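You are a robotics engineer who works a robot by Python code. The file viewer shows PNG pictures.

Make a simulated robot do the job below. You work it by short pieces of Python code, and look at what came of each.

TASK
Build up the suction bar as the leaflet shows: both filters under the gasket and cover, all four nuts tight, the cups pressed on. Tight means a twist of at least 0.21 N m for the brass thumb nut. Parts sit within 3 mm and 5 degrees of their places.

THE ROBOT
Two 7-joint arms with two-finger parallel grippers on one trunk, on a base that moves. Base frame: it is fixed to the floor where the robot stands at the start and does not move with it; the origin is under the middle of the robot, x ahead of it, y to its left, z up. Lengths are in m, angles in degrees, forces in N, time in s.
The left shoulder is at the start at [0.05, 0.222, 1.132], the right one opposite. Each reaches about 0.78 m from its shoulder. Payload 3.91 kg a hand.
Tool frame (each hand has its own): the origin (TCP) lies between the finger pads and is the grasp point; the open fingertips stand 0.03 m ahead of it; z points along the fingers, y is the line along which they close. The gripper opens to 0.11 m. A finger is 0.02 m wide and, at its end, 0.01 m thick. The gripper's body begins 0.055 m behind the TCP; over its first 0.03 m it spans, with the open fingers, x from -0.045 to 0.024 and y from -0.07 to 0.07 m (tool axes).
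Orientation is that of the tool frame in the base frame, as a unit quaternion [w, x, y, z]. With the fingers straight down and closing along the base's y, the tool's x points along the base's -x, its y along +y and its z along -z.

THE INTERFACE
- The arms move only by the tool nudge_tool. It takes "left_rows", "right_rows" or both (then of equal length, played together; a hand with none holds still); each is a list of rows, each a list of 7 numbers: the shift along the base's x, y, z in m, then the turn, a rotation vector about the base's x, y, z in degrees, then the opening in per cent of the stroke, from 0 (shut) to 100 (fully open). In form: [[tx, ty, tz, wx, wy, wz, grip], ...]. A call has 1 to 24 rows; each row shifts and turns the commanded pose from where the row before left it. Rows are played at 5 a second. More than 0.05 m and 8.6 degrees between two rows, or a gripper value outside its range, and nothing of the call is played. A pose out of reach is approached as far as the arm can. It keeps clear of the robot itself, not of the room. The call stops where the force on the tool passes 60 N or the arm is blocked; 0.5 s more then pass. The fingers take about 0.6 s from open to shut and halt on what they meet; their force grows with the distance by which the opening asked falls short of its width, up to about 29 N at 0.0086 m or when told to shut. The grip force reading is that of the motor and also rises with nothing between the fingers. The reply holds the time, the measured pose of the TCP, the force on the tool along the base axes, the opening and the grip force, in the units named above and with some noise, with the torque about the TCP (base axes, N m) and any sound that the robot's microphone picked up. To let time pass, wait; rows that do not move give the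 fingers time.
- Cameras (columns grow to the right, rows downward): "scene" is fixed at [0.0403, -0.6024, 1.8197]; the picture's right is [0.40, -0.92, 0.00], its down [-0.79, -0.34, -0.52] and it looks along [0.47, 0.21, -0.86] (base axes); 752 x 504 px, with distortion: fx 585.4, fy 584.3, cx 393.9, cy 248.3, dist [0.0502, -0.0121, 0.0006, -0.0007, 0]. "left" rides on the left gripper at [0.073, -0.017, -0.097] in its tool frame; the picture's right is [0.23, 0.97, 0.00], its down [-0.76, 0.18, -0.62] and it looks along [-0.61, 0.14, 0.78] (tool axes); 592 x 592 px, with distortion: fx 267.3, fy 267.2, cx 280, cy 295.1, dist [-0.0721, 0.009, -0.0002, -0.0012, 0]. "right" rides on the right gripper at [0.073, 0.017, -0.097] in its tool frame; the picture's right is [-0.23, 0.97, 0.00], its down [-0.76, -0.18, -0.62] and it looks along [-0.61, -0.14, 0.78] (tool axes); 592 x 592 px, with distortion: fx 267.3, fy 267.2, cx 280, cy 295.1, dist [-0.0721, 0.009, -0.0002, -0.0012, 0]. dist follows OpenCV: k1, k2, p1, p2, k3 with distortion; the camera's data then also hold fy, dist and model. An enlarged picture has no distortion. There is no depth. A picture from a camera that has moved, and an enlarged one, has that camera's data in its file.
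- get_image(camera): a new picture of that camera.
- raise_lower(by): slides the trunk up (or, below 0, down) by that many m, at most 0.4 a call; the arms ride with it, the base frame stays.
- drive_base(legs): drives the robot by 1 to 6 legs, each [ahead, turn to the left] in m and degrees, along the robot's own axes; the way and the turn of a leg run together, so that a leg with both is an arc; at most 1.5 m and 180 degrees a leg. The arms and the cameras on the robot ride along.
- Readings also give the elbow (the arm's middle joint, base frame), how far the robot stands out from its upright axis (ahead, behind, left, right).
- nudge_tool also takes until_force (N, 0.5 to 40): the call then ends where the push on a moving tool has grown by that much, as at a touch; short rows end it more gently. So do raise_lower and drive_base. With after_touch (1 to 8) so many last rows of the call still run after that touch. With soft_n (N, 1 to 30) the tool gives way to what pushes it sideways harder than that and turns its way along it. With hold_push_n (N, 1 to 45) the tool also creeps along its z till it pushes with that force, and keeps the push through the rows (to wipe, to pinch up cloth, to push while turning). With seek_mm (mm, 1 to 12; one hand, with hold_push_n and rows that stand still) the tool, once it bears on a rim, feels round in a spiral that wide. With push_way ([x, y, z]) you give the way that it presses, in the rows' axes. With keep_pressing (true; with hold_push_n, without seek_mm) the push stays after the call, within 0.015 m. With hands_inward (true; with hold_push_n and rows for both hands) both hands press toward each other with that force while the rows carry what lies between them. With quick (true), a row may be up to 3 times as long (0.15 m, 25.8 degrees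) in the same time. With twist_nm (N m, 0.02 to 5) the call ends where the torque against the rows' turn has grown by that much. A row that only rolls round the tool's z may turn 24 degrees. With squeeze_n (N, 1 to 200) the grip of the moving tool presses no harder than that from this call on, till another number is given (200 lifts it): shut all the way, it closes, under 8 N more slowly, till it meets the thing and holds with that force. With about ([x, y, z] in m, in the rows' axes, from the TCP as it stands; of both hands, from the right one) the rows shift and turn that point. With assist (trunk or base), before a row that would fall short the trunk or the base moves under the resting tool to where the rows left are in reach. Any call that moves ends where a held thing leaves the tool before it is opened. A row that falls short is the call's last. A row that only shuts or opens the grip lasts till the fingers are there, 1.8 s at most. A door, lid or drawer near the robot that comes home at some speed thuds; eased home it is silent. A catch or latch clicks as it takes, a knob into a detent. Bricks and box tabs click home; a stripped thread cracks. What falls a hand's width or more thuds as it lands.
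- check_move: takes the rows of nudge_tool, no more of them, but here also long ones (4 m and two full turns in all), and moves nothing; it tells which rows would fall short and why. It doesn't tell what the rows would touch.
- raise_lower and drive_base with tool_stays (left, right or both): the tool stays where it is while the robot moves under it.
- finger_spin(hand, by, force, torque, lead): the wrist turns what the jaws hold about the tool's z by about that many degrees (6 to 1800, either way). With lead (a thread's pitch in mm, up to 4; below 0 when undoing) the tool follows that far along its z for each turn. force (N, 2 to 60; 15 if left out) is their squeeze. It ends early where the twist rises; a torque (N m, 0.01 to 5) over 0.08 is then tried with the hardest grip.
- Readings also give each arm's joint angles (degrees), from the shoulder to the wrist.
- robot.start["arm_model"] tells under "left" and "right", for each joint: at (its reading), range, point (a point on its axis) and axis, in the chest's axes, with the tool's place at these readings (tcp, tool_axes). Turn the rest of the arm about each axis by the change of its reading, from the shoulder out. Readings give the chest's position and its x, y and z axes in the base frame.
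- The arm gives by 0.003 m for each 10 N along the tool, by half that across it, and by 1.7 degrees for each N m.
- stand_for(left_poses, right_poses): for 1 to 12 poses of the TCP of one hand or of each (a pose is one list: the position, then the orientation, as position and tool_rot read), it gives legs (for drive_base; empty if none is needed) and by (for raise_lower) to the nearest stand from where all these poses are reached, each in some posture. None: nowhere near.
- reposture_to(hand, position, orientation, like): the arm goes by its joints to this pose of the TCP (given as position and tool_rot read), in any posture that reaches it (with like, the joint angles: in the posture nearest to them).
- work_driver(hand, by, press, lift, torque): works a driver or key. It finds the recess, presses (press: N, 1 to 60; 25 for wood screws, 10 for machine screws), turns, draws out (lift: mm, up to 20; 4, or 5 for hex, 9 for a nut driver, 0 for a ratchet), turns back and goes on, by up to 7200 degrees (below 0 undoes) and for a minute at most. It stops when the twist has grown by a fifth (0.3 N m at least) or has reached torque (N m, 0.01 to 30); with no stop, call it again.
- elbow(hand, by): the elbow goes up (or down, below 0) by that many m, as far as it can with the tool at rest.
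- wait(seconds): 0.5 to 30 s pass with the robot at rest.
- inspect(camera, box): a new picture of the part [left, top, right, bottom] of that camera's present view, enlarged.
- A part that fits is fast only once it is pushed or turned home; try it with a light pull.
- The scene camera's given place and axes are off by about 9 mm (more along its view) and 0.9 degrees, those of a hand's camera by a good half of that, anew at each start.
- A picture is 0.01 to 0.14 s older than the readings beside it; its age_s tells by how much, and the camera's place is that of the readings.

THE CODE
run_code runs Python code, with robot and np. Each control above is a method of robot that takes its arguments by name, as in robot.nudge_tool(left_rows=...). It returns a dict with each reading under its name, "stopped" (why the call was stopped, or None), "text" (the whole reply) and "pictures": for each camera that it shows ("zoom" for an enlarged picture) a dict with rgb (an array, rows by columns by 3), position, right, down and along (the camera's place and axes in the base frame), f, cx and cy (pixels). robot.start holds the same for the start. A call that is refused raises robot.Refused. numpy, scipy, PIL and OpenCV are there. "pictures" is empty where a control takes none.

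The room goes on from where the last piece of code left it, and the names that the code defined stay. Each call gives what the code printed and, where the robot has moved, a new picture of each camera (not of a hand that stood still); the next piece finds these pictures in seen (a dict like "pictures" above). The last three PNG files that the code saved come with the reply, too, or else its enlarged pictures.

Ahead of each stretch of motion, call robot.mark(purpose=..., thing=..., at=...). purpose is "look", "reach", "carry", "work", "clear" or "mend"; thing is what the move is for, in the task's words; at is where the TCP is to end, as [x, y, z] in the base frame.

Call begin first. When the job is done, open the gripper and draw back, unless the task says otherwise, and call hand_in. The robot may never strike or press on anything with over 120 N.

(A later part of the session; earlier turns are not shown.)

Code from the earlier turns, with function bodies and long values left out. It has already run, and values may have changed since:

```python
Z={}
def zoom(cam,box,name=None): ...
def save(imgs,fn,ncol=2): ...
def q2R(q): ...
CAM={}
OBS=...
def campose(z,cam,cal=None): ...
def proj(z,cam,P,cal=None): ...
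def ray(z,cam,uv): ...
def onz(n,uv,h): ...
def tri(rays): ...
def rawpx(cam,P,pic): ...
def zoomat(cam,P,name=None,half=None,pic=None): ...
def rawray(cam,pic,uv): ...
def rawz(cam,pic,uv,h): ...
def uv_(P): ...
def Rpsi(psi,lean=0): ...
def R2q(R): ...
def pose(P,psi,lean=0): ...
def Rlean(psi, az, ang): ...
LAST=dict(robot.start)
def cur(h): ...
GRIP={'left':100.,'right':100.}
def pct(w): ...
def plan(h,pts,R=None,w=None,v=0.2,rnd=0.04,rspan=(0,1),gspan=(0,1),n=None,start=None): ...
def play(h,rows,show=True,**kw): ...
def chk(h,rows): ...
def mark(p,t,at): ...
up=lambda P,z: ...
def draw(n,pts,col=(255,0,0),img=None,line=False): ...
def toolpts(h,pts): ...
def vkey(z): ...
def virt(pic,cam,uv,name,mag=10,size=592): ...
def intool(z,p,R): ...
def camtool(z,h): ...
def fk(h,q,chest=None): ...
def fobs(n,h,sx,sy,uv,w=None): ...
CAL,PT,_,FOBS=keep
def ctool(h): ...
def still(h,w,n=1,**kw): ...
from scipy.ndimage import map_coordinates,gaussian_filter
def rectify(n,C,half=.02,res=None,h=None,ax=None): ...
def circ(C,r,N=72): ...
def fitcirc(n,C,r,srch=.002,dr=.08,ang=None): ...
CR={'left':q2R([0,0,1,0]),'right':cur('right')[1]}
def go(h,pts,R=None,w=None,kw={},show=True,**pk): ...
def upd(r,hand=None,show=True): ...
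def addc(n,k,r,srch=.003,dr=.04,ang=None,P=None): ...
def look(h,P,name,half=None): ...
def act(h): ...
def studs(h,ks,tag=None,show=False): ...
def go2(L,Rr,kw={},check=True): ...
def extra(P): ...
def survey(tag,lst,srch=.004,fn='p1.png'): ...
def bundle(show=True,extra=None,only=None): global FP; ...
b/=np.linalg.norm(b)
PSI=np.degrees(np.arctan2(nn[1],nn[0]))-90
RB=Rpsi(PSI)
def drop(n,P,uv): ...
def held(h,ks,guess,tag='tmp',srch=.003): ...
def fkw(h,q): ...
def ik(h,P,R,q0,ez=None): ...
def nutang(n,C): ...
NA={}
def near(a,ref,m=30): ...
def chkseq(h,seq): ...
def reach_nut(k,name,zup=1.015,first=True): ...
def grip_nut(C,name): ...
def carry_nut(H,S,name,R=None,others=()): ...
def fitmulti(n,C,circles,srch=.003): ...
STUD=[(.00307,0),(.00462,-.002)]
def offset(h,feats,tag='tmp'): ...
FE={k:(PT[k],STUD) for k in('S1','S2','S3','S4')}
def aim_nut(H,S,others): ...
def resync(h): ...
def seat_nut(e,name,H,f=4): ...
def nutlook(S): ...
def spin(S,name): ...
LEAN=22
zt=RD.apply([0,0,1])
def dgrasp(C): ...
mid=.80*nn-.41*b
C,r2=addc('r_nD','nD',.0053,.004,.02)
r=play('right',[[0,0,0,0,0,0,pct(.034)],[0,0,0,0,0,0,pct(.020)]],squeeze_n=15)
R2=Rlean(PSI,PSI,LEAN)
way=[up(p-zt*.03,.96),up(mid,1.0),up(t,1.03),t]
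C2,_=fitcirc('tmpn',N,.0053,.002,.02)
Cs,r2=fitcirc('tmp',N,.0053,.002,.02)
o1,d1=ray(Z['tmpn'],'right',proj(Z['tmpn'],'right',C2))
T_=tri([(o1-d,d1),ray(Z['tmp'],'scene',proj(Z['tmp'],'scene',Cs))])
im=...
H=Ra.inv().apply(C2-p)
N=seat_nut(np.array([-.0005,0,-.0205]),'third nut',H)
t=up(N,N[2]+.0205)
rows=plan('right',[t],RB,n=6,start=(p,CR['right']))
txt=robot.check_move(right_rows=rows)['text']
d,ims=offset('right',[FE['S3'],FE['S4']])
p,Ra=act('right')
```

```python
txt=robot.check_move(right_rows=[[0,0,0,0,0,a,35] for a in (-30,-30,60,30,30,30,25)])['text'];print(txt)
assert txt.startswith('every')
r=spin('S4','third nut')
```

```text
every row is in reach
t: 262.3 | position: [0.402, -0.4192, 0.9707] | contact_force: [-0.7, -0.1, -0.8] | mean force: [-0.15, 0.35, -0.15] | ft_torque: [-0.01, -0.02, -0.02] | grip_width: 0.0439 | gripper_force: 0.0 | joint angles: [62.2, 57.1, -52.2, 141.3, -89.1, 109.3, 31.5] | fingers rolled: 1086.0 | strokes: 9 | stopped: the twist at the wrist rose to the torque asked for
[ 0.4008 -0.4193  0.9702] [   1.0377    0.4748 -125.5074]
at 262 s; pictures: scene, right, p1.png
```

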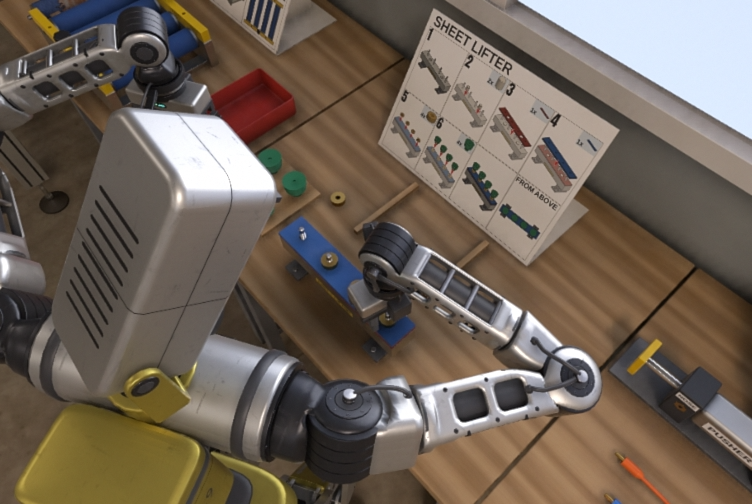

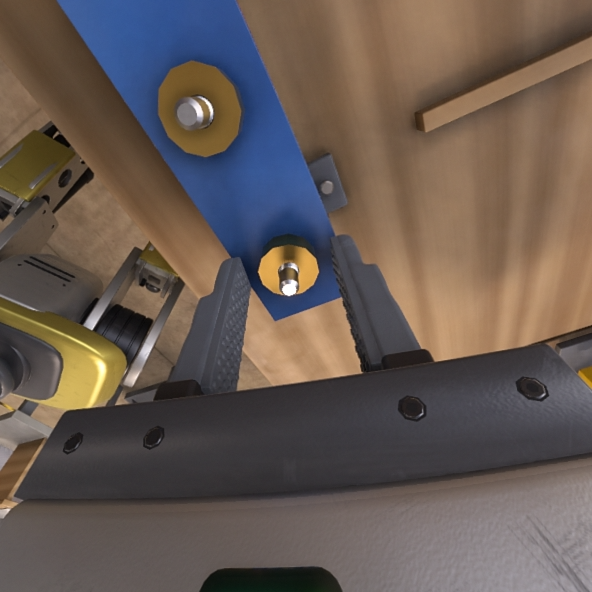

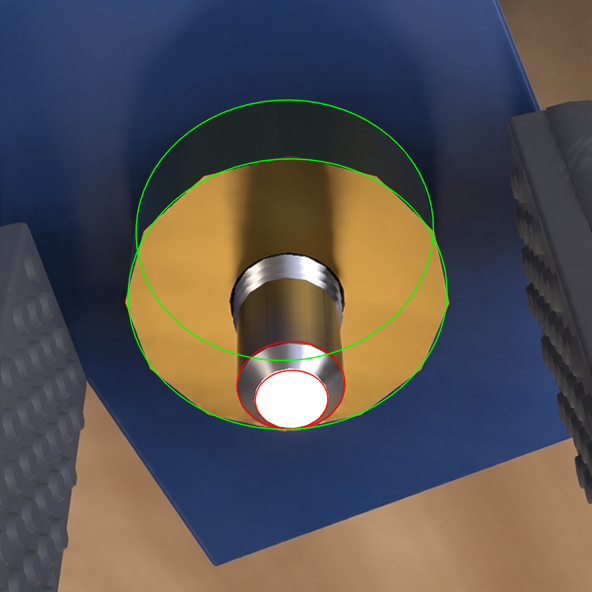

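```python
p,_=act('right');R=Rpsi(near(NA['nA'],PSI));t=up(PT['nA'],.9)
txt=robot.check_move(right_rows=plan('right',[up(p,1.015),up(t,1.015),t],R,v=.17,rnd=.035,rspan=(.2,.8),start=(p,CR['right'])))['text'];print(txt);assert txt.startswith('every')
C=reach_nut('nA','fourth nut')
assert np.linalg.norm(C-PT['nA'])<.0028
H=grip_nut(C,'fourth nut')
e=carry_nut(H,'S1','fourth nut',R=RB,others=('S2',))
```

```text
every row is in reach
t: 266.4 | position: [0.636, -0.2004, 0.8992] | contact_force: [0.0, 0.7, 0.3] | ft_torque: [-0.01, 0.0, 0.01] | grip_width: 0.0439 | gripper_force: 0.0 | joint angles: [82.9, 3.9, -86.2, 55.5, -97.6, 88.7, -20.9]
  at [ 0.6351 -0.2006  0.8987] err mm [-1.3 -0.5 -1.3] rot err [0.01 0.14 0.16] read-cam [0.9 0.2 0.5]
nut [ 0.6369 -0.1995  0.8623] [0.4 0.6 0. ] 10.529333333333334
  at [ 0.6373 -0.198   0.8825] err mm [0.4 1.5 0.8] rot err [0.1  0.02 0.23] read-cam [0.4 0.2 0.2]
t: 268.3 | position: [0.6377, -0.1978, 0.8825] | contact_force: [-0.2, -0.5, -1.0] | mean force: [0.01, -0.17, 0.1] | ft_torque: [0.0, -0.04, 0.02] | grip_width: 0.0284 | gripper_force: 13.8 | joint angles: [81.4, 2.8, -87.0, 53.2, -98.3, 87.0, -22.1]
held [-1.5135  0.122  20.0423] 10.578517333333334
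t: 271.2 | position: [0.4886, -0.2133, 1.0013] | contact_force: [0.9, 0.7, 0.8] | ft_torque: [0.01, 0.01, 0.03] | grip_width: 0.0284 | gripper_force: 14.4 | joint angles: [93.6, 16.3, -82.7, 99.3, -85.2, 97.6, 23.2]
  at [ 0.4878 -0.2138  1.0017] err mm [-0.3 -2.5 -0.5] rot err [ 0.08 -0.09  0.05] read-cam [ 0.8  0.5 -0.4]
held now [-1.4829  0.1171 20.0424] 10.588693333333334
   feat [1.26 1.3 ]
   d [ 1.03  0.89 -0.36]
stud - nut [  1.2455   3.2996 -19.8373]
at 271 s; pictures: scene, right, p0.png, p1.png
```

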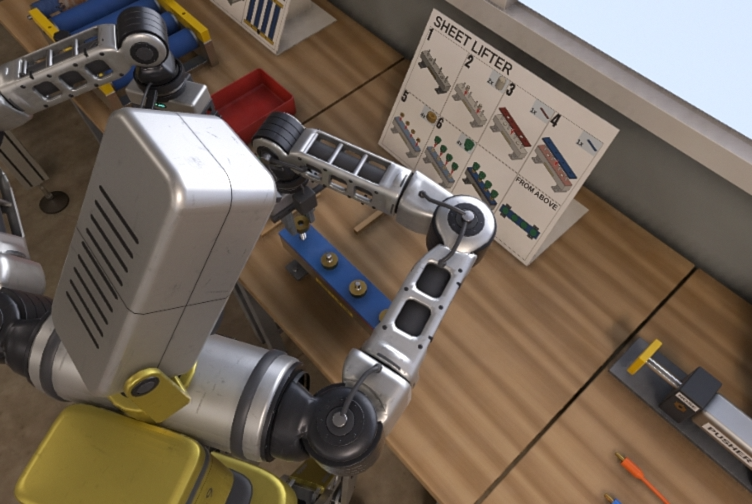

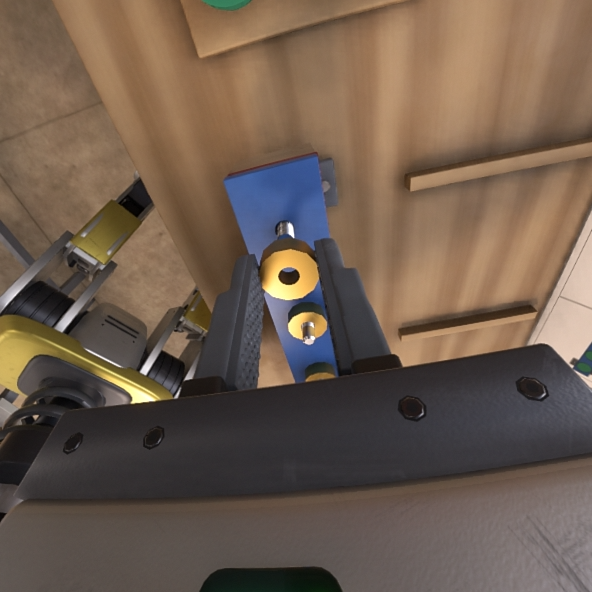

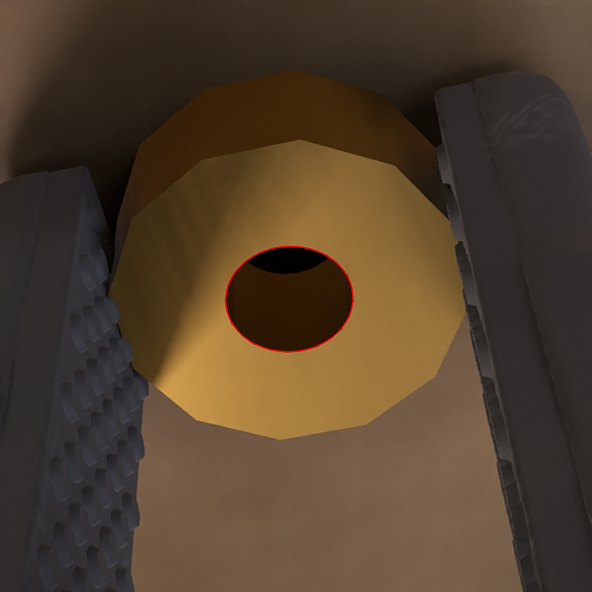

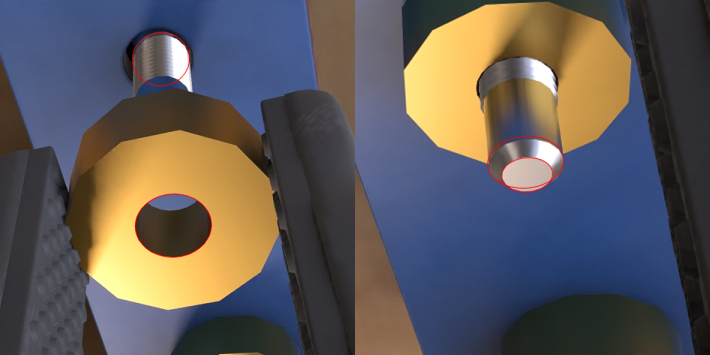

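```python
STUD[1]=(.00458,-.0024)
d,_=offset('right',[FE['S2']])
p,Ra=act('right');N=p+Ra.apply(H);C2,_=fitcirc('tmpn',N,.0053,.002,.02)
look('scene',N,'tmp',half=30);Cs,r2=fitcirc('tmp',N-d,.0053,.003,.02);print(Cs,C2-d)
o1,d1=ray(Z['tmpn'],'right',proj(Z['tmpn'],'right',C2));T_=tri([(o1-d,d1),ray(Z['tmp'],'scene',proj(Z['tmp'],'scene',Cs))]);print(T_,(PT['S1']-T_)*1e3)
ims=[draw('tmp',circ(Cs,r2),line=True)]
def profile(n,k,zs,rs,ang=None):
    C=onz(n,OBS[n][k],PT[k][2]);im=gaussian_filter(Z[n]['rgb'].astype(float),(1,1,0));u=campose(Z[n],CAM[n])[0]-C;a0=np.arctan2(u[1],u[0])
    t=a0+np.radians(np.linspace(-65,65,60));U=np.stack([np.cos(t),np.sin(t),0*t],1);e=.0004
    def samp(P):
        uv=proj(Z[n],CAM[n],P);return np.stack([map_coordinates(im[...,k],[uv[...,1],uv[...,0]],order=1,mode='nearest') for k in range(3)],-1)
    return np.array([[np.log1p(np.linalg.norm(samp(up(C,z)+(r+e)*U)-samp(up(C,z)+(r-e)*U),axis=-1)/3).mean() for r in rs] for z in zs])
zs=np.arange(.85,.905,.0005);rs=np.arange(.008,.027,.0003)
Sx=sum(profile(n,k,zs,rs) for n,k in (('s_uFR','uFR'),('l_uFL','uFL'),('k_uFR','uFR')))
from scipy.ndimage import maximum_filter
pk=[(Sx[i,j],zs[i],rs[j]) for i,j in zip(*np.where(Sx==maximum_filter(Sx,9)))];pk=sorted(pk)[::-1][:5];print(np.array(pk))
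for n,k in (('s_uFR','uFR'),('l_uFL','uFL'),('k_uFR','uFR')):
    im=None;C=onz(n,OBS[n][k],PT[k][2])
    for _,z_,r_ in pk[:4]: im=draw(n,circ(up(C,z_),r_),img=im,line=True)
    ims.append(im)
save(ims,'p1.png')
```

```text
feat [1.32 1.38]
   d [ 1.08  0.95 -0.38]
[ 0.4869 -0.2149  0.9821] [ 0.4863 -0.2161  0.9821]
[ 0.4865 -0.2155  0.983 ] [  1.032    2.702  -20.8341]
[[8.9279 0.9005 0.0242]
 [7.9187 0.8775 0.0212]
 [7.3905 0.8605 0.0113]
 [6.0232 0.8885 0.0233]
 [3.1378 0.9015 0.008 ]]
at 271 s; pictures: p1.png
```

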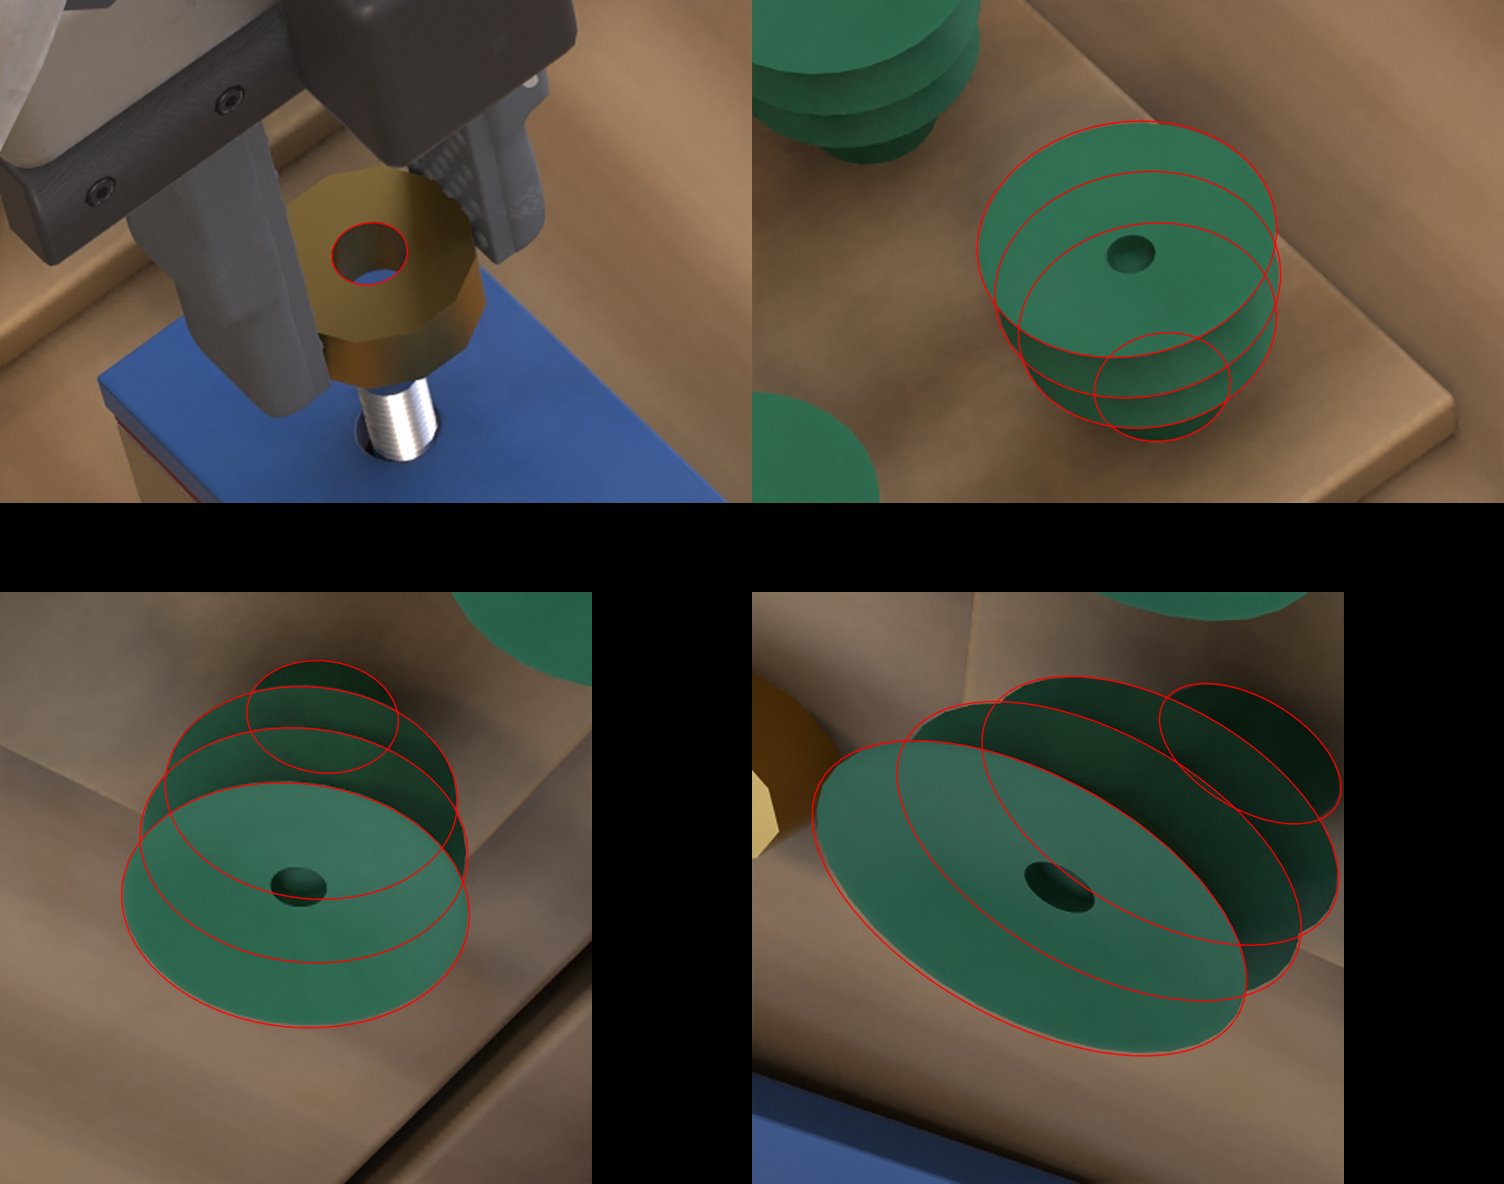

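```python
N=seat_nut(np.array([.00105,.0028,-.0203]),'fourth nut',H)
assert abs(N[2]-.9525)<.0025
pl,_=act('left');t=up(PT['uFL'],.955)
way=[up(t+.02*b,1.04),t]
rows=plan('left',way,RB,w=.064,v=.16,rnd=.06,rspan=(0,.92),start=(pl,CR['left']));txt=robot.check_move(left_rows=rows)['text'];print(len(rows),txt);assert txt.startswith('every')
mark('reach','first cup',up(t,.906))
go('left',way,RB,w=.064,v=.16,rnd=.06,rspan=(0,.92))
print(robot.check_move(right_rows=[[0,0,0,0,0,a,18] for a in (-15,-15,-15,-15,60,30,30,30,25)])['text'])
```

```text
t: 273.1 | position: [0.4885, -0.2103, 0.9928] | contact_force: [-1.4, -1.7, -1.1] | ft_torque: [-0.04, 0.05, 0.0] | grip_width: 0.0284 | gripper_force: 13.8 | joint angles: [92.7, 15.7, -83.5, 98.8, -86.3, 96.7, 23.1] | stopped in row 7 (right hand): the force on the tool changed by as much as was asked; the commanded pose now lies on the row's line, as far along as the tool got
STOPPED stopped in row 7 (right hand): the force on the tool changed by as much as was asked; the commanded pose now lies on the row's line, as far along as the tool got
  at [ 0.4884 -0.2106  0.9922] err mm [-0.4  0.4 23.2] rot err [ 0.01 -0.01 -0.04] read-cam [0.1 0.3 0.6]
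nut top [ 0.4879 -0.212   0.9721] [150.0, -190.0]
Traceback (most recent call last):
  File "code67", line 3, in <module>
    assert abs(N[2]-.9525)<.0025
           ^^^^^^^^^^^^^^^^^^^^^
AssertionError
at 273 s; pictures: scene, right, p0.png
```

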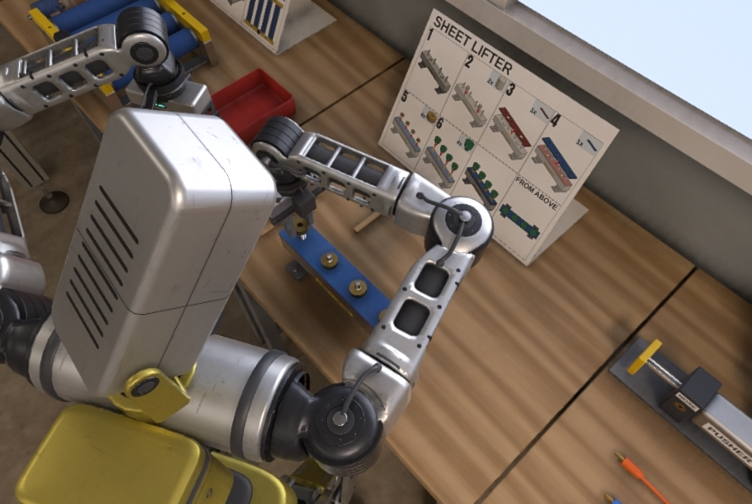

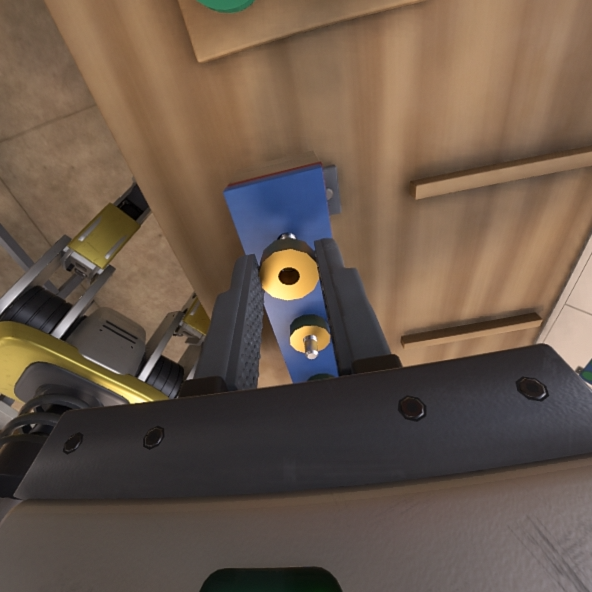

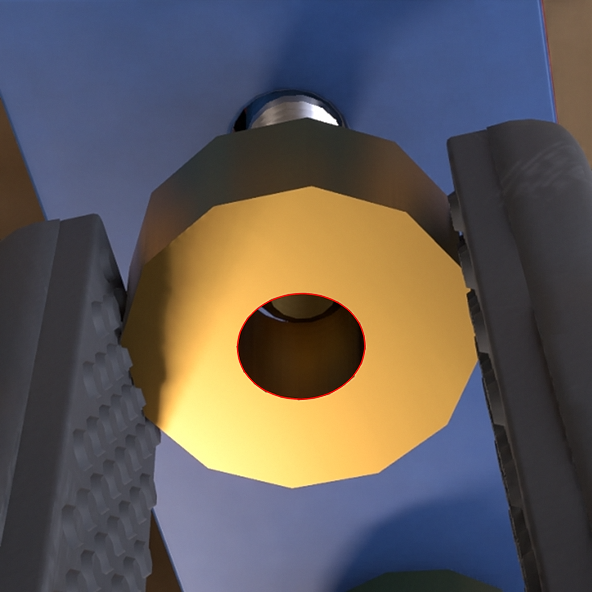

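```python
d,_=offset('right',[FE['S2']])
p,Ra=act('right');N=p+Ra.apply(H);C2,_=fitcirc('tmpn',N,.0053,.002,.02)
look('scene',N,'tmp',half=30);Cs,r2=fitcirc('tmp',N-d,.0053,.003,.02);print(Cs,C2-d)
o1,d1=ray(Z['tmpn'],'right',proj(Z['tmpn'],'right',C2));T_=tri([(o1-d,d1),ray(Z['tmp'],'scene',proj(Z['tmp'],'scene',Cs))]);e=PT['S1']-T_;print(T_,e*1e3)
assert e[:2]@np.array([-1.4,-1.7])>0 and np.linalg.norm(e[:2])<.002
t=p+e+[0,0,-.0125];mark('carry','fourth nut',t+[0,0,.003])
r=go('right',[up(t,p[2]-.0003),t],v=.016,rnd=.0005,kw=dict(until_force=4))
p,Ra=act('right');N=p+Ra.apply(H);print('nut top',N)
look('right',N-[0,0,.008],'tmpn',half=50);save([draw('tmpn',circ(N,.0053),line=True)],'p0.png')
```

```text
feat [0.26 0.24]
   d [ 0.21  0.15 -0.07]
[ 0.4877 -0.2117  0.9722] [ 0.4877 -0.2122  0.9722]
[ 0.4877 -0.212   0.9724] [ -0.1184  -0.8092 -10.2203]
t: 274.9 | position: [0.49, -0.2114, 0.9832] | contact_force: [-0.9, -0.4, 0.0] | ft_torque: [-0.03, 0.02, 0.0] | grip_width: 0.0284 | gripper_force: 13.9 | joint angles: [91.8, 16.0, -84.2, 99.2, -87.3, 95.8, 23.0] | stopped in row 6 (right hand): the force on the tool changed by as much as was asked; the commanded pose now lies on the row's line, as far along as the tool got
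STOPPED stopped in row 6 (right hand): the force on the tool changed by as much as was asked; the commanded pose now lies on the row's line, as far along as the tool got
  at [ 0.4891 -0.211   0.9827] err mm [ 0.8  0.4 13.2] rot err [ 0.07 -0.06  0.07] read-cam [ 0.9 -0.4  0.5]
nut top [ 0.4886 -0.2124  0.9626]
at 275 s; pictures: scene, right, p0.png
```

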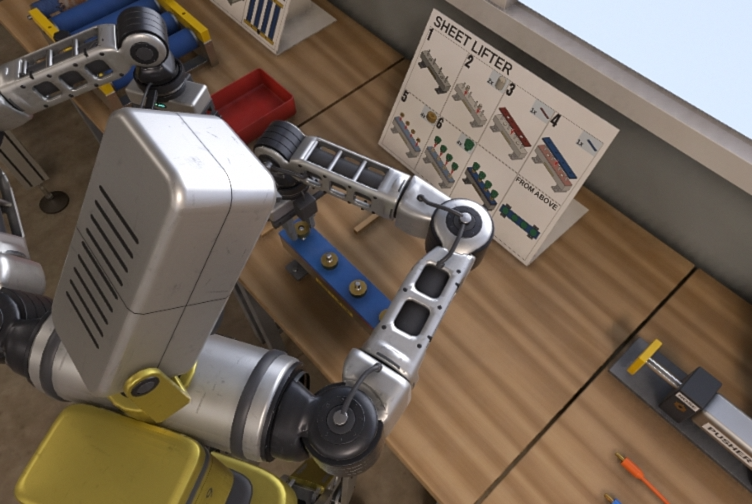

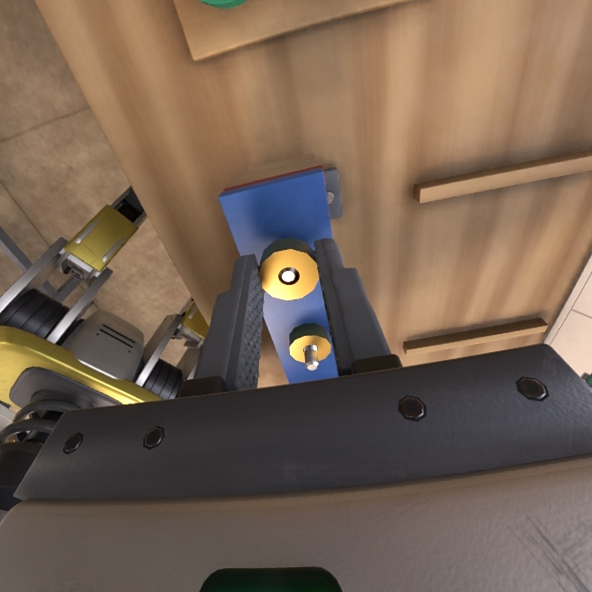

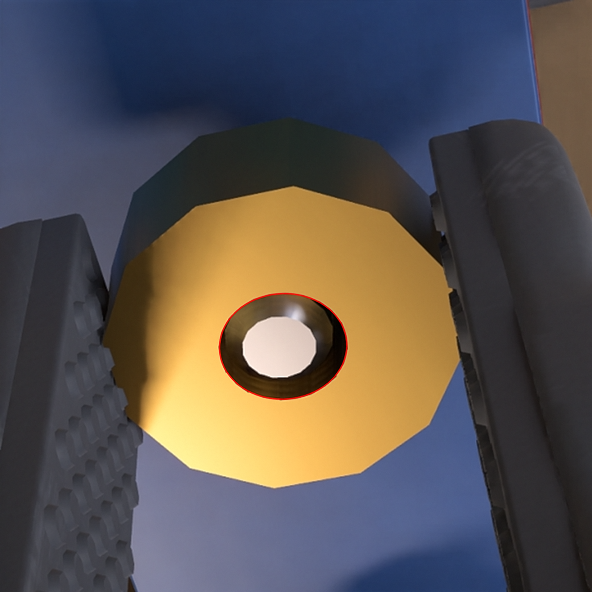

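```python
t=p+[-.0005,-.00015,-.013];mark('carry','fourth nut',t+[0,0,.003])
g=GRIP['right']
r=play('right',[[-.0005,-.00015,0,0,0,0,g]]+[[0,0,-.0022,0,0,0,g]]*6,until_force=5)
p,Ra=act('right');N=p+Ra.apply(H);print('nut top',N)
look('right',N-[0,0,.008],'tmpn',half=50);save([draw('tmpn',circ(N,.0053),line=True)],'p0.png')
assert abs(N[2]-.9525)<.0025
pl,_=act('left');t=up(PT['uFL'],.955)
way=[up(t+.02*b,1.04),t]
rows=plan('left',way,RB,w=.064,v=.16,rnd=.06,rspan=(0,.92),start=(pl,CR['left']));txt=robot.check_move(left_rows=rows)['text'];print(len(rows),txt);assert txt.startswith('every')
mark('reach','first cup',up(t,.906))
go('left',way,RB,w=.064,v=.16,rnd=.06,rspan=(0,.92))
print(robot.check_move(right_rows=[[0,0,0,0,0,a,18] for a in (-15,-15,-15,-15,60,30,30,30,25)])['text'])
```

```text
t: 277.1 | position: [0.4874, -0.2111, 0.9722] | contact_force: [0.0, -0.3, 0.2] | ft_torque: [-0.05, 0.0, 0.03] | grip_width: 0.0284 | gripper_force: 14.5 | joint angles: [90.7, 16.1, -85.1, 99.6, -88.5, 94.8, 23.2] | stopped in row 7 (right hand): the force on the tool changed by as much as was asked; the commanded pose now lies on the row's line, as far along as the tool got
STOPPED stopped in row 7 (right hand): the force on the tool changed by as much as was asked; the commanded pose now lies on the row's line, as far along as the tool got
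nut top [ 0.4867 -0.2125  0.9517]
18 every row is in reach
t: 281.3 | position: [0.6461, -0.0448, 0.9543] | contact_force: [0.4, 0.5, 0.5] | ft_torque: [0.0, 0.0, 0.0] | grip_width: 0.0636 | gripper_force: 0.0 | joint angles: [91.3, 21.3, -89.6, 60.7, 90.6, -91.4, -80.2]
  at [ 0.6461 -0.0446  0.9545] err mm [ 0.2 -1.  -0.5] rot err [0.09 0.08 0.11] read-cam [-0.  -0.2 -0.2]
every row is in reach
at 281 s; pictures: scene, right, left, p0.png
```

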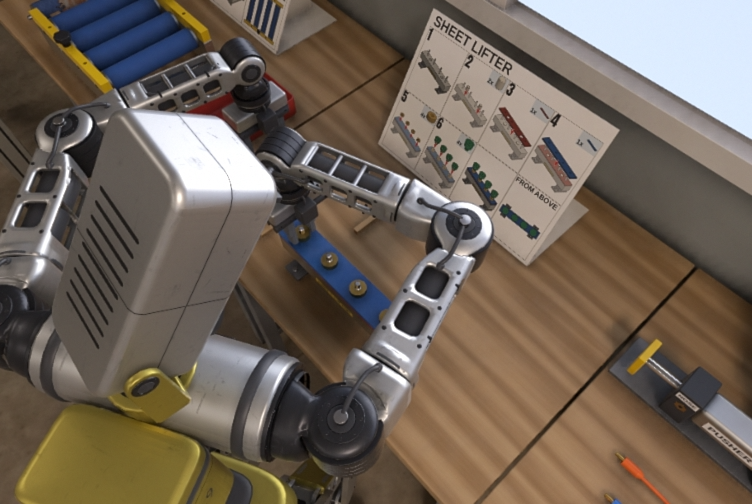

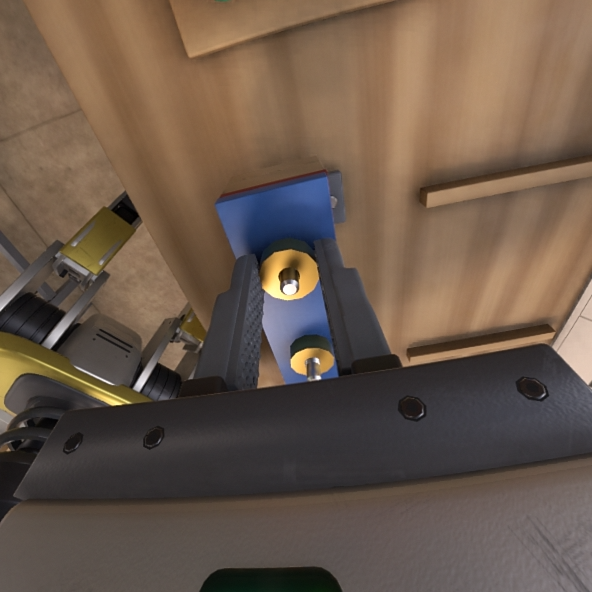

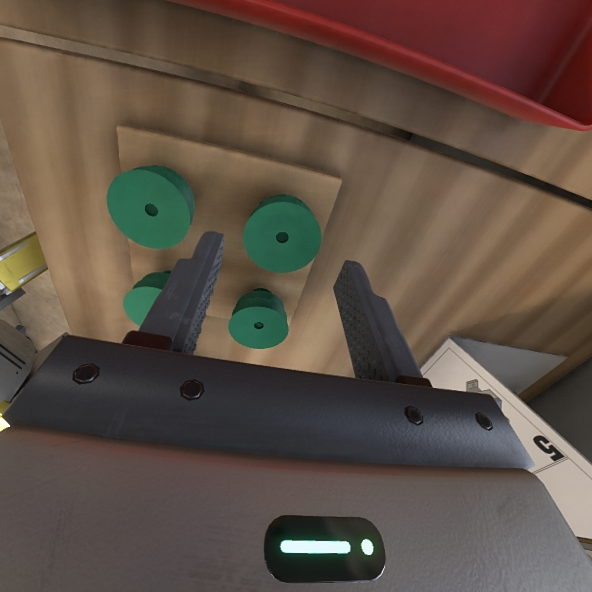

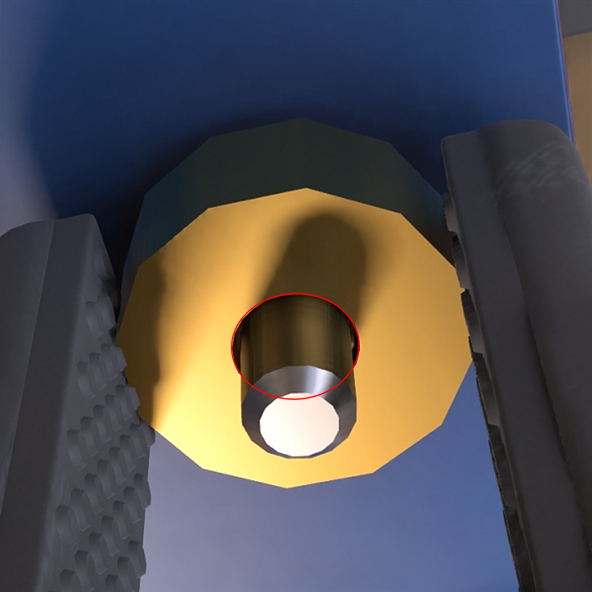

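```python
r=spin('S1','fourth nut');upd(r,'left')
survey('t',dict(left=('uFL','uNL','uFR')),.003,'p2.png')
a=[zoom('left',[185,222,245,282],'t_fl'),zoom('left',[320,250,380,310],'t_fr')];CAM['t_fl']=CAM['t_fr']='left'
pc,Rc=camtool(Z['t_fl'],'left');w=LAST['left_grip_width']/2+FP[1]
save([draw(n,pc+Rc.apply([[FP[0],sg*w,FP[2]],[-FP[0],sg*w,FP[2]]])) for n,sg in (('t_fl',-1),('t_fr',1))],'p3.png')
```

```text
t: 329.1 | position: [0.4873, -0.2139, 0.9663] | contact_force: [-0.5, 0.0, 0.9] | mean force: [0.09, 0.29, -0.14] | ft_torque: [0.0, 0.0, 0.0] | grip_width: 0.044 | gripper_force: 0.1 | joint angles: [87.5, 16.5, -82.2, 100.8, -91.7, 96.9, 36.7] | fingers rolled: 1089.0 | strokes: 9 | stopped: the twist at the wrist rose to the torque asked for
[ 0.487  -0.2136  0.9662] [   0.9036    0.1156 -126.0223]
t: 329.1 | position: [0.6461, -0.0448, 0.9544] | contact_force: [0.3, -0.3, -0.3] | mean force: [-0.23, 0.39, 0.01] | ft_torque: [0.0, -0.01, 0.03] | grip_width: 0.0636 | gripper_force: 0.0 | joint angles: [91.3, 21.3, -89.6, 60.7, 90.6, -91.4, -80.2] | fingers rolled: 1089.0 | strokes: 9 | stopped: the twist at the wrist rose to the torque asked for
tl_uFL uFL [ 0.6464 -0.0438  0.8962] d 7.90 [ 0.4 -0.2  0. ]
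tl_uNL uNL [ 0.5727 -0.0127  0.8962] d 7.90 [ 0.3 -0.3  0. ]
tl_uFR uFR [ 0.6153 -0.1172  0.8962] d 7.90 [ 0.6 -0.1  0. ]
at 329 s; pictures: scene, right, p1.png, p2.png, p3.png
```

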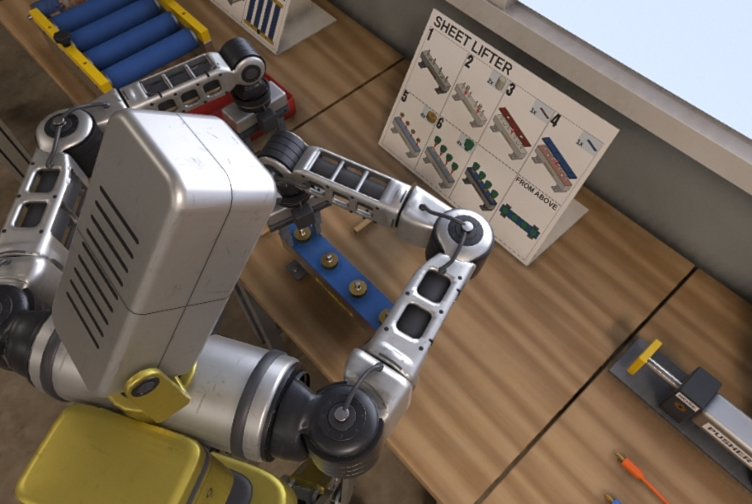

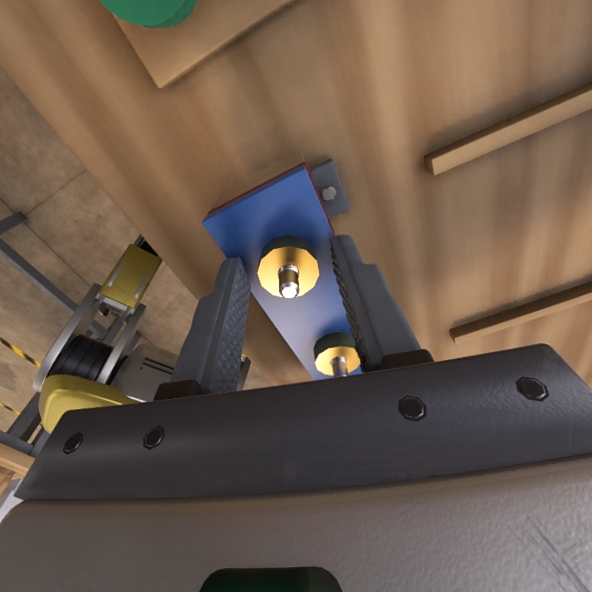

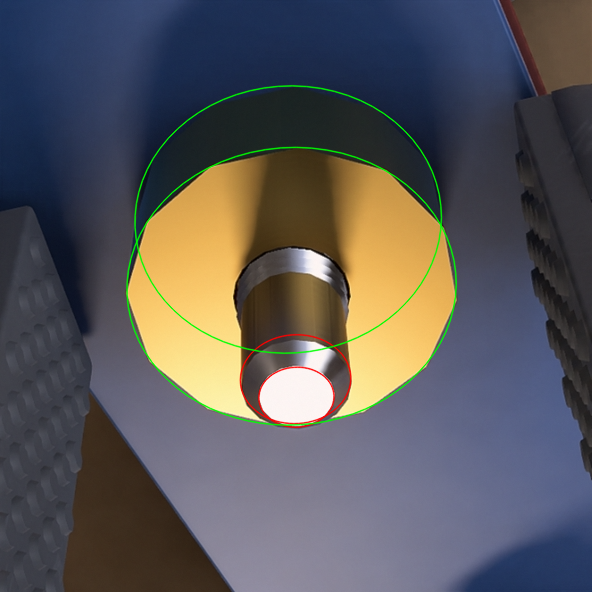

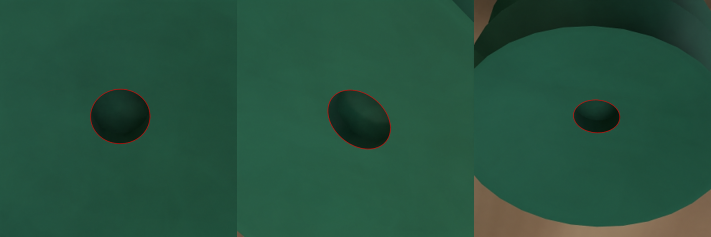

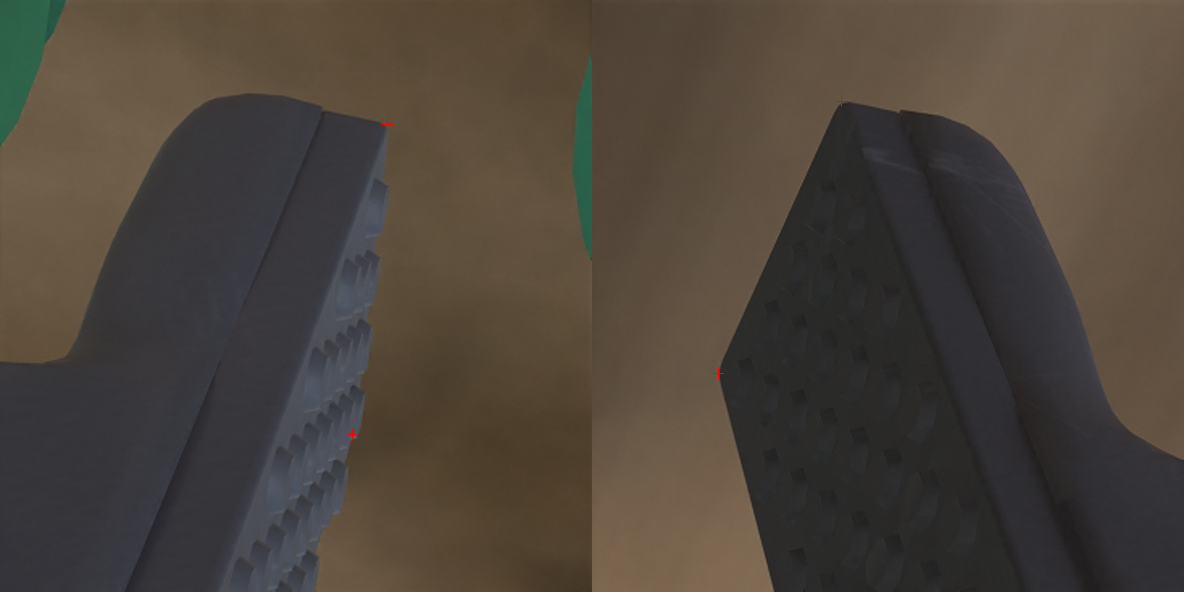

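```python
p,_=act('right');t=np.array([.46,-.68,1.08]);way=[up(p,1.04),t]
txt=robot.check_move(right_rows=plan('right',way,RB,v=.22,rnd=.04,rspan=(.2,1),start=(p,CR['right'])))['text'];print(txt);assert txt.startswith('every')
mark('clear','fourth nut',t)
go('right',way,RB,v=.22,rnd=.04,rspan=(.2,1))
STUD[1]=(.0046,-.0021)
CUP=[(.0240,0),(.00395,-.0040)];ZR=.9002
def cupfit(cam,P,n='tmpc'):
    look(cam,P,n,half=75 if cam!='scene' else 30);return fitmulti(n,P,CUP)
def grip_cup(k,name):
    C,im=cupfit('left',up(PT[k],ZR));print('cup',C,np.round((C-PT[k])[:2]*1e3,1));assert np.linalg.norm((C-PT[k])[:2])<.0028
    t=up(C,.905);mark('reach',name,t)
    go('left',[t],v=.08,show=False)
    r=play('left',[[0,0,0,0,0,0,pct(.053)],[0,0,0,0,0,0,pct(.034)]],squeeze_n=29)
    C2,im=cupfit('left',C);p,Ra=act('left');H=Ra.inv().apply(C2-p);print('held',H*1e3);save([im],'p0.png')
    assert .038<r['left_grip_width']<.051
    return H
def aim_cup(H,S,feats):
    p,Ra=act('left');C2,im=cupfit('left',p+Ra.apply(H));print('held now',Ra.inv().apply(C2-p)*1e3)
    d,ims=offset('left',feats)
    Cs,im2=cupfit('scene',C2-d,'tmps')
    for dz,rr in ((-.012,.0232),(-.023,.0211),(-.040,.0112)):
        im=draw('tmpc',circ(C2+[0,0,dz],rr),img=im,line=True,col=(255,255,0));im2=draw('tmps',circ(Cs+[0,0,dz],rr),img=im2,line=True,col=(255,255,0))
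    o1,d1=ray(Z['tmpc'],'left',proj(Z['tmpc'],'left',C2));T_=tri([(o1-d,d1),ray(Z['tmps'],'scene',proj(Z['tmps'],'scene',Cs))])
    print('stud - cup: hand',(PT[S]+d-C2)*1e3,'scene',(PT[S]-Cs)*1e3,'both',(PT[S]-T_)*1e3)
    save([im,im2]+ims,'p1.png');return ((PT[S]+d-C2)+(PT[S]-T_))/2
def carry_cup(H,S,name,feats):
    p,_=act('left');t=PT[S]+[0,0,.040+.008]-RB.apply(H);way=[up(p,1.035),up(t,1.035),t]
    txt=robot.check_move(left_rows=plan('left',way,RB,v=.19,rnd=.04,start=(p,CR['left'])))['text'];assert txt.startswith('every'),txt
    mark('carry',name,t)
    go('left',way,RB,v=.19,rnd=.04)
    return aim_cup(H,S,feats)
H=grip_cup('uFL','first cup')
e=carry_cup(H,'S4','first cup',[FE['S3']])
```

```text
right hand would fall short: row 15, 16 (row 15: joint 6 at its end (1 is at the shoulder); short by 0.011 m and 1.0 degrees; another posture of the arm reaches the last pose; with assist the robot looks for a place from which the rows are in reach)
Traceback (most recent call last):
  File "code71", line 3, in <module>
    txt=robot.check_move(right_rows=plan('right',way,RB,v=.22,rnd=.04,rspan=(.2,1),start=(p,CR['right'])))['text'];print(txt);assert txt.startswith('every')
                                                                                                                                     ~~~~~~~~~~~~~~^^^^^^^^^
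AssertionError
at 329 s; pictures: scene
```

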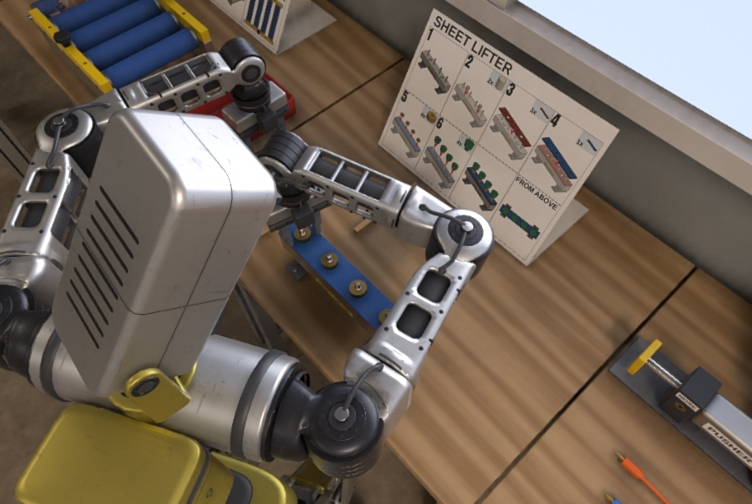

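```python
STUD[1]=(.0046,-.0021)
CUP=[(.0240,0),(.00395,-.0040)];ZR=.9002
def cupfit(cam,P,n='tmpc'):
    look(cam,P,n,half=75 if cam!='scene' else 30);return fitmulti(n,P,CUP)
def grip_cup(k,name):
    C,im=cupfit('left',up(PT[k],ZR));print('cup',C,np.round((C-PT[k])[:2]*1e3,1));save([im],'p0.png');assert np.linalg.norm((C-PT[k])[:2])<.0028
    t=up(C,.905);mark('reach',name,t)
    go('left',[t],v=.08,show=False)
    r=play('left',[[0,0,0,0,0,0,pct(.053)],[0,0,0,0,0,0,pct(.034)]],squeeze_n=29)
    C2,im=cupfit('left',C);p,Ra=act('left');H=Ra.inv().apply(C2-p);print('held',H*1e3);save([im],'p0.png')
    assert .038<r['left_grip_width']<.051
    return H
def aim_cup(H,S,feats):
    p,Ra=act('left');C2,im=cupfit('left',p+Ra.apply(H));print('held now',Ra.inv().apply(C2-p)*1e3)
    d,ims=offset('left',feats)
    Cs,im2=cupfit('scene',C2-d,'tmps')
    for dz,rr in ((-.012,.0232),(-.023,.0211),(-.040,.0112)):
        im=draw('tmpc',circ(C2+[0,0,dz],rr),img=im,line=True,col=(255,255,0));im2=draw('tmps',circ(Cs+[0,0,dz],rr),img=im2,line=True,col=(255,255,0))
    o1,d1=ray(Z['tmpc'],'left',proj(Z['tmpc'],'left',C2));T_=tri([(o1-d,d1),ray(Z['tmps'],'scene',proj(Z['tmps'],'scene',Cs))])
    print('stud - cup: hand',(PT[S]+d-C2)*1e3,'scene',(PT[S]-Cs)*1e3,'both',(PT[S]-T_)*1e3)
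    save([im,im2]+ims,'p1.png');return ((PT[S]+d-C2)+(PT[S]-T_))/2
def carry_cup(H,S,name,feats):
    p,_=act('left');t=PT[S]+[0,0,.040+.008]-RB.apply(H);way=[up(p,1.035),up(t,1.035),t]
    txt=robot.check_move(left_rows=plan('left',way,RB,v=.19,rnd=.04,start=(p,CR['left'])))['text'];assert txt.startswith('every'),txt
    mark('carry',name,t)
    go('left',way,RB,v=.19,rnd=.04)
    return aim_cup(H,S,feats)
p,_=act('right');t=np.array([.49,-.68,1.02]);way=[up(p,1.03),t]
txt=robot.check_move(right_rows=plan('right',way,None,v=.22,rnd=.04,start=(p,CR['right'])))['text'];print(txt);assert txt.startswith('every')
mark('clear','fourth nut',t)
go('right',way,None,v=.22,rnd=.03)
H=grip_cup('uFL','first cup')
e=carry_cup(H,'S4','first cup',[FE['S3']])
```

```text
every row is in reach
t: 332.8 | position: [0.4908, -0.68, 1.0227] | contact_force: [0.1, 0.0, 0.2] | ft_torque: [0.0, -0.03, -0.01] | grip_width: 0.044 | gripper_force: 0.1 | joint angles: [86.4, 90.9, -70.7, 104.9, -85.6, 104.4, -32.7]
  at [ 0.4905 -0.6797  1.0222] err mm [0.5 0.3 2.2] rot err [ 0.17 -0.05  0.04] read-cam [ 0.3 -0.3  0.5]
cup [ 0.6463 -0.0437  0.9002] [ 0.3 -0.1]
  at [ 0.6469 -0.0434  0.9049] err mm [ 0.6  0.3 -0.1] rot err [0.07 0.   0.19] read-cam [-0.   0.2 -0.5]
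t: 335.1 | position: [0.6469, -0.0432, 0.9044] | contact_force: [-1.0, 0.2, -0.8] | mean force: [0.06, 0.08, 0.17] | ft_torque: [0.01, 0.0, 0.01] | grip_width: 0.0454 | gripper_force: 28.9 | joint angles: [86.3, 21.1, -90.3, 60.0, 87.8, -86.9, -80.6]
held [-0.0449 -0.1084  4.7213]
t: 339.6 | position: [0.3982, -0.4198, 1.0157] | contact_force: [0.3, -0.1, 0.1] | ft_torque: [-0.01, -0.05, -0.01] | grip_width: 0.0454 | gripper_force: 28.8 | joint angles: [101.4, -23.1, -84.5, 76.0, 100.0, -93.5, -19.5]
  at [ 0.3984 -0.4194  1.0154] err mm [-1.6  0.6  0.5] rot err [0.09 0.09 0.12] read-cam [-0.2 -0.4  0.3]
held now [-0.0542 -0.1045  4.7213]
   feat [0.2  0.46]
   d [0.2  0.45 0.  ]
stud - cup: hand [  1.8112  -0.1278 -48.511 ] scene [  1.9815  -0.0082 -48.511 ] both [  1.8651  -0.0269 -48.341 ]
at 340 s; pictures: scene, right, left, p0.png, p1.png
```

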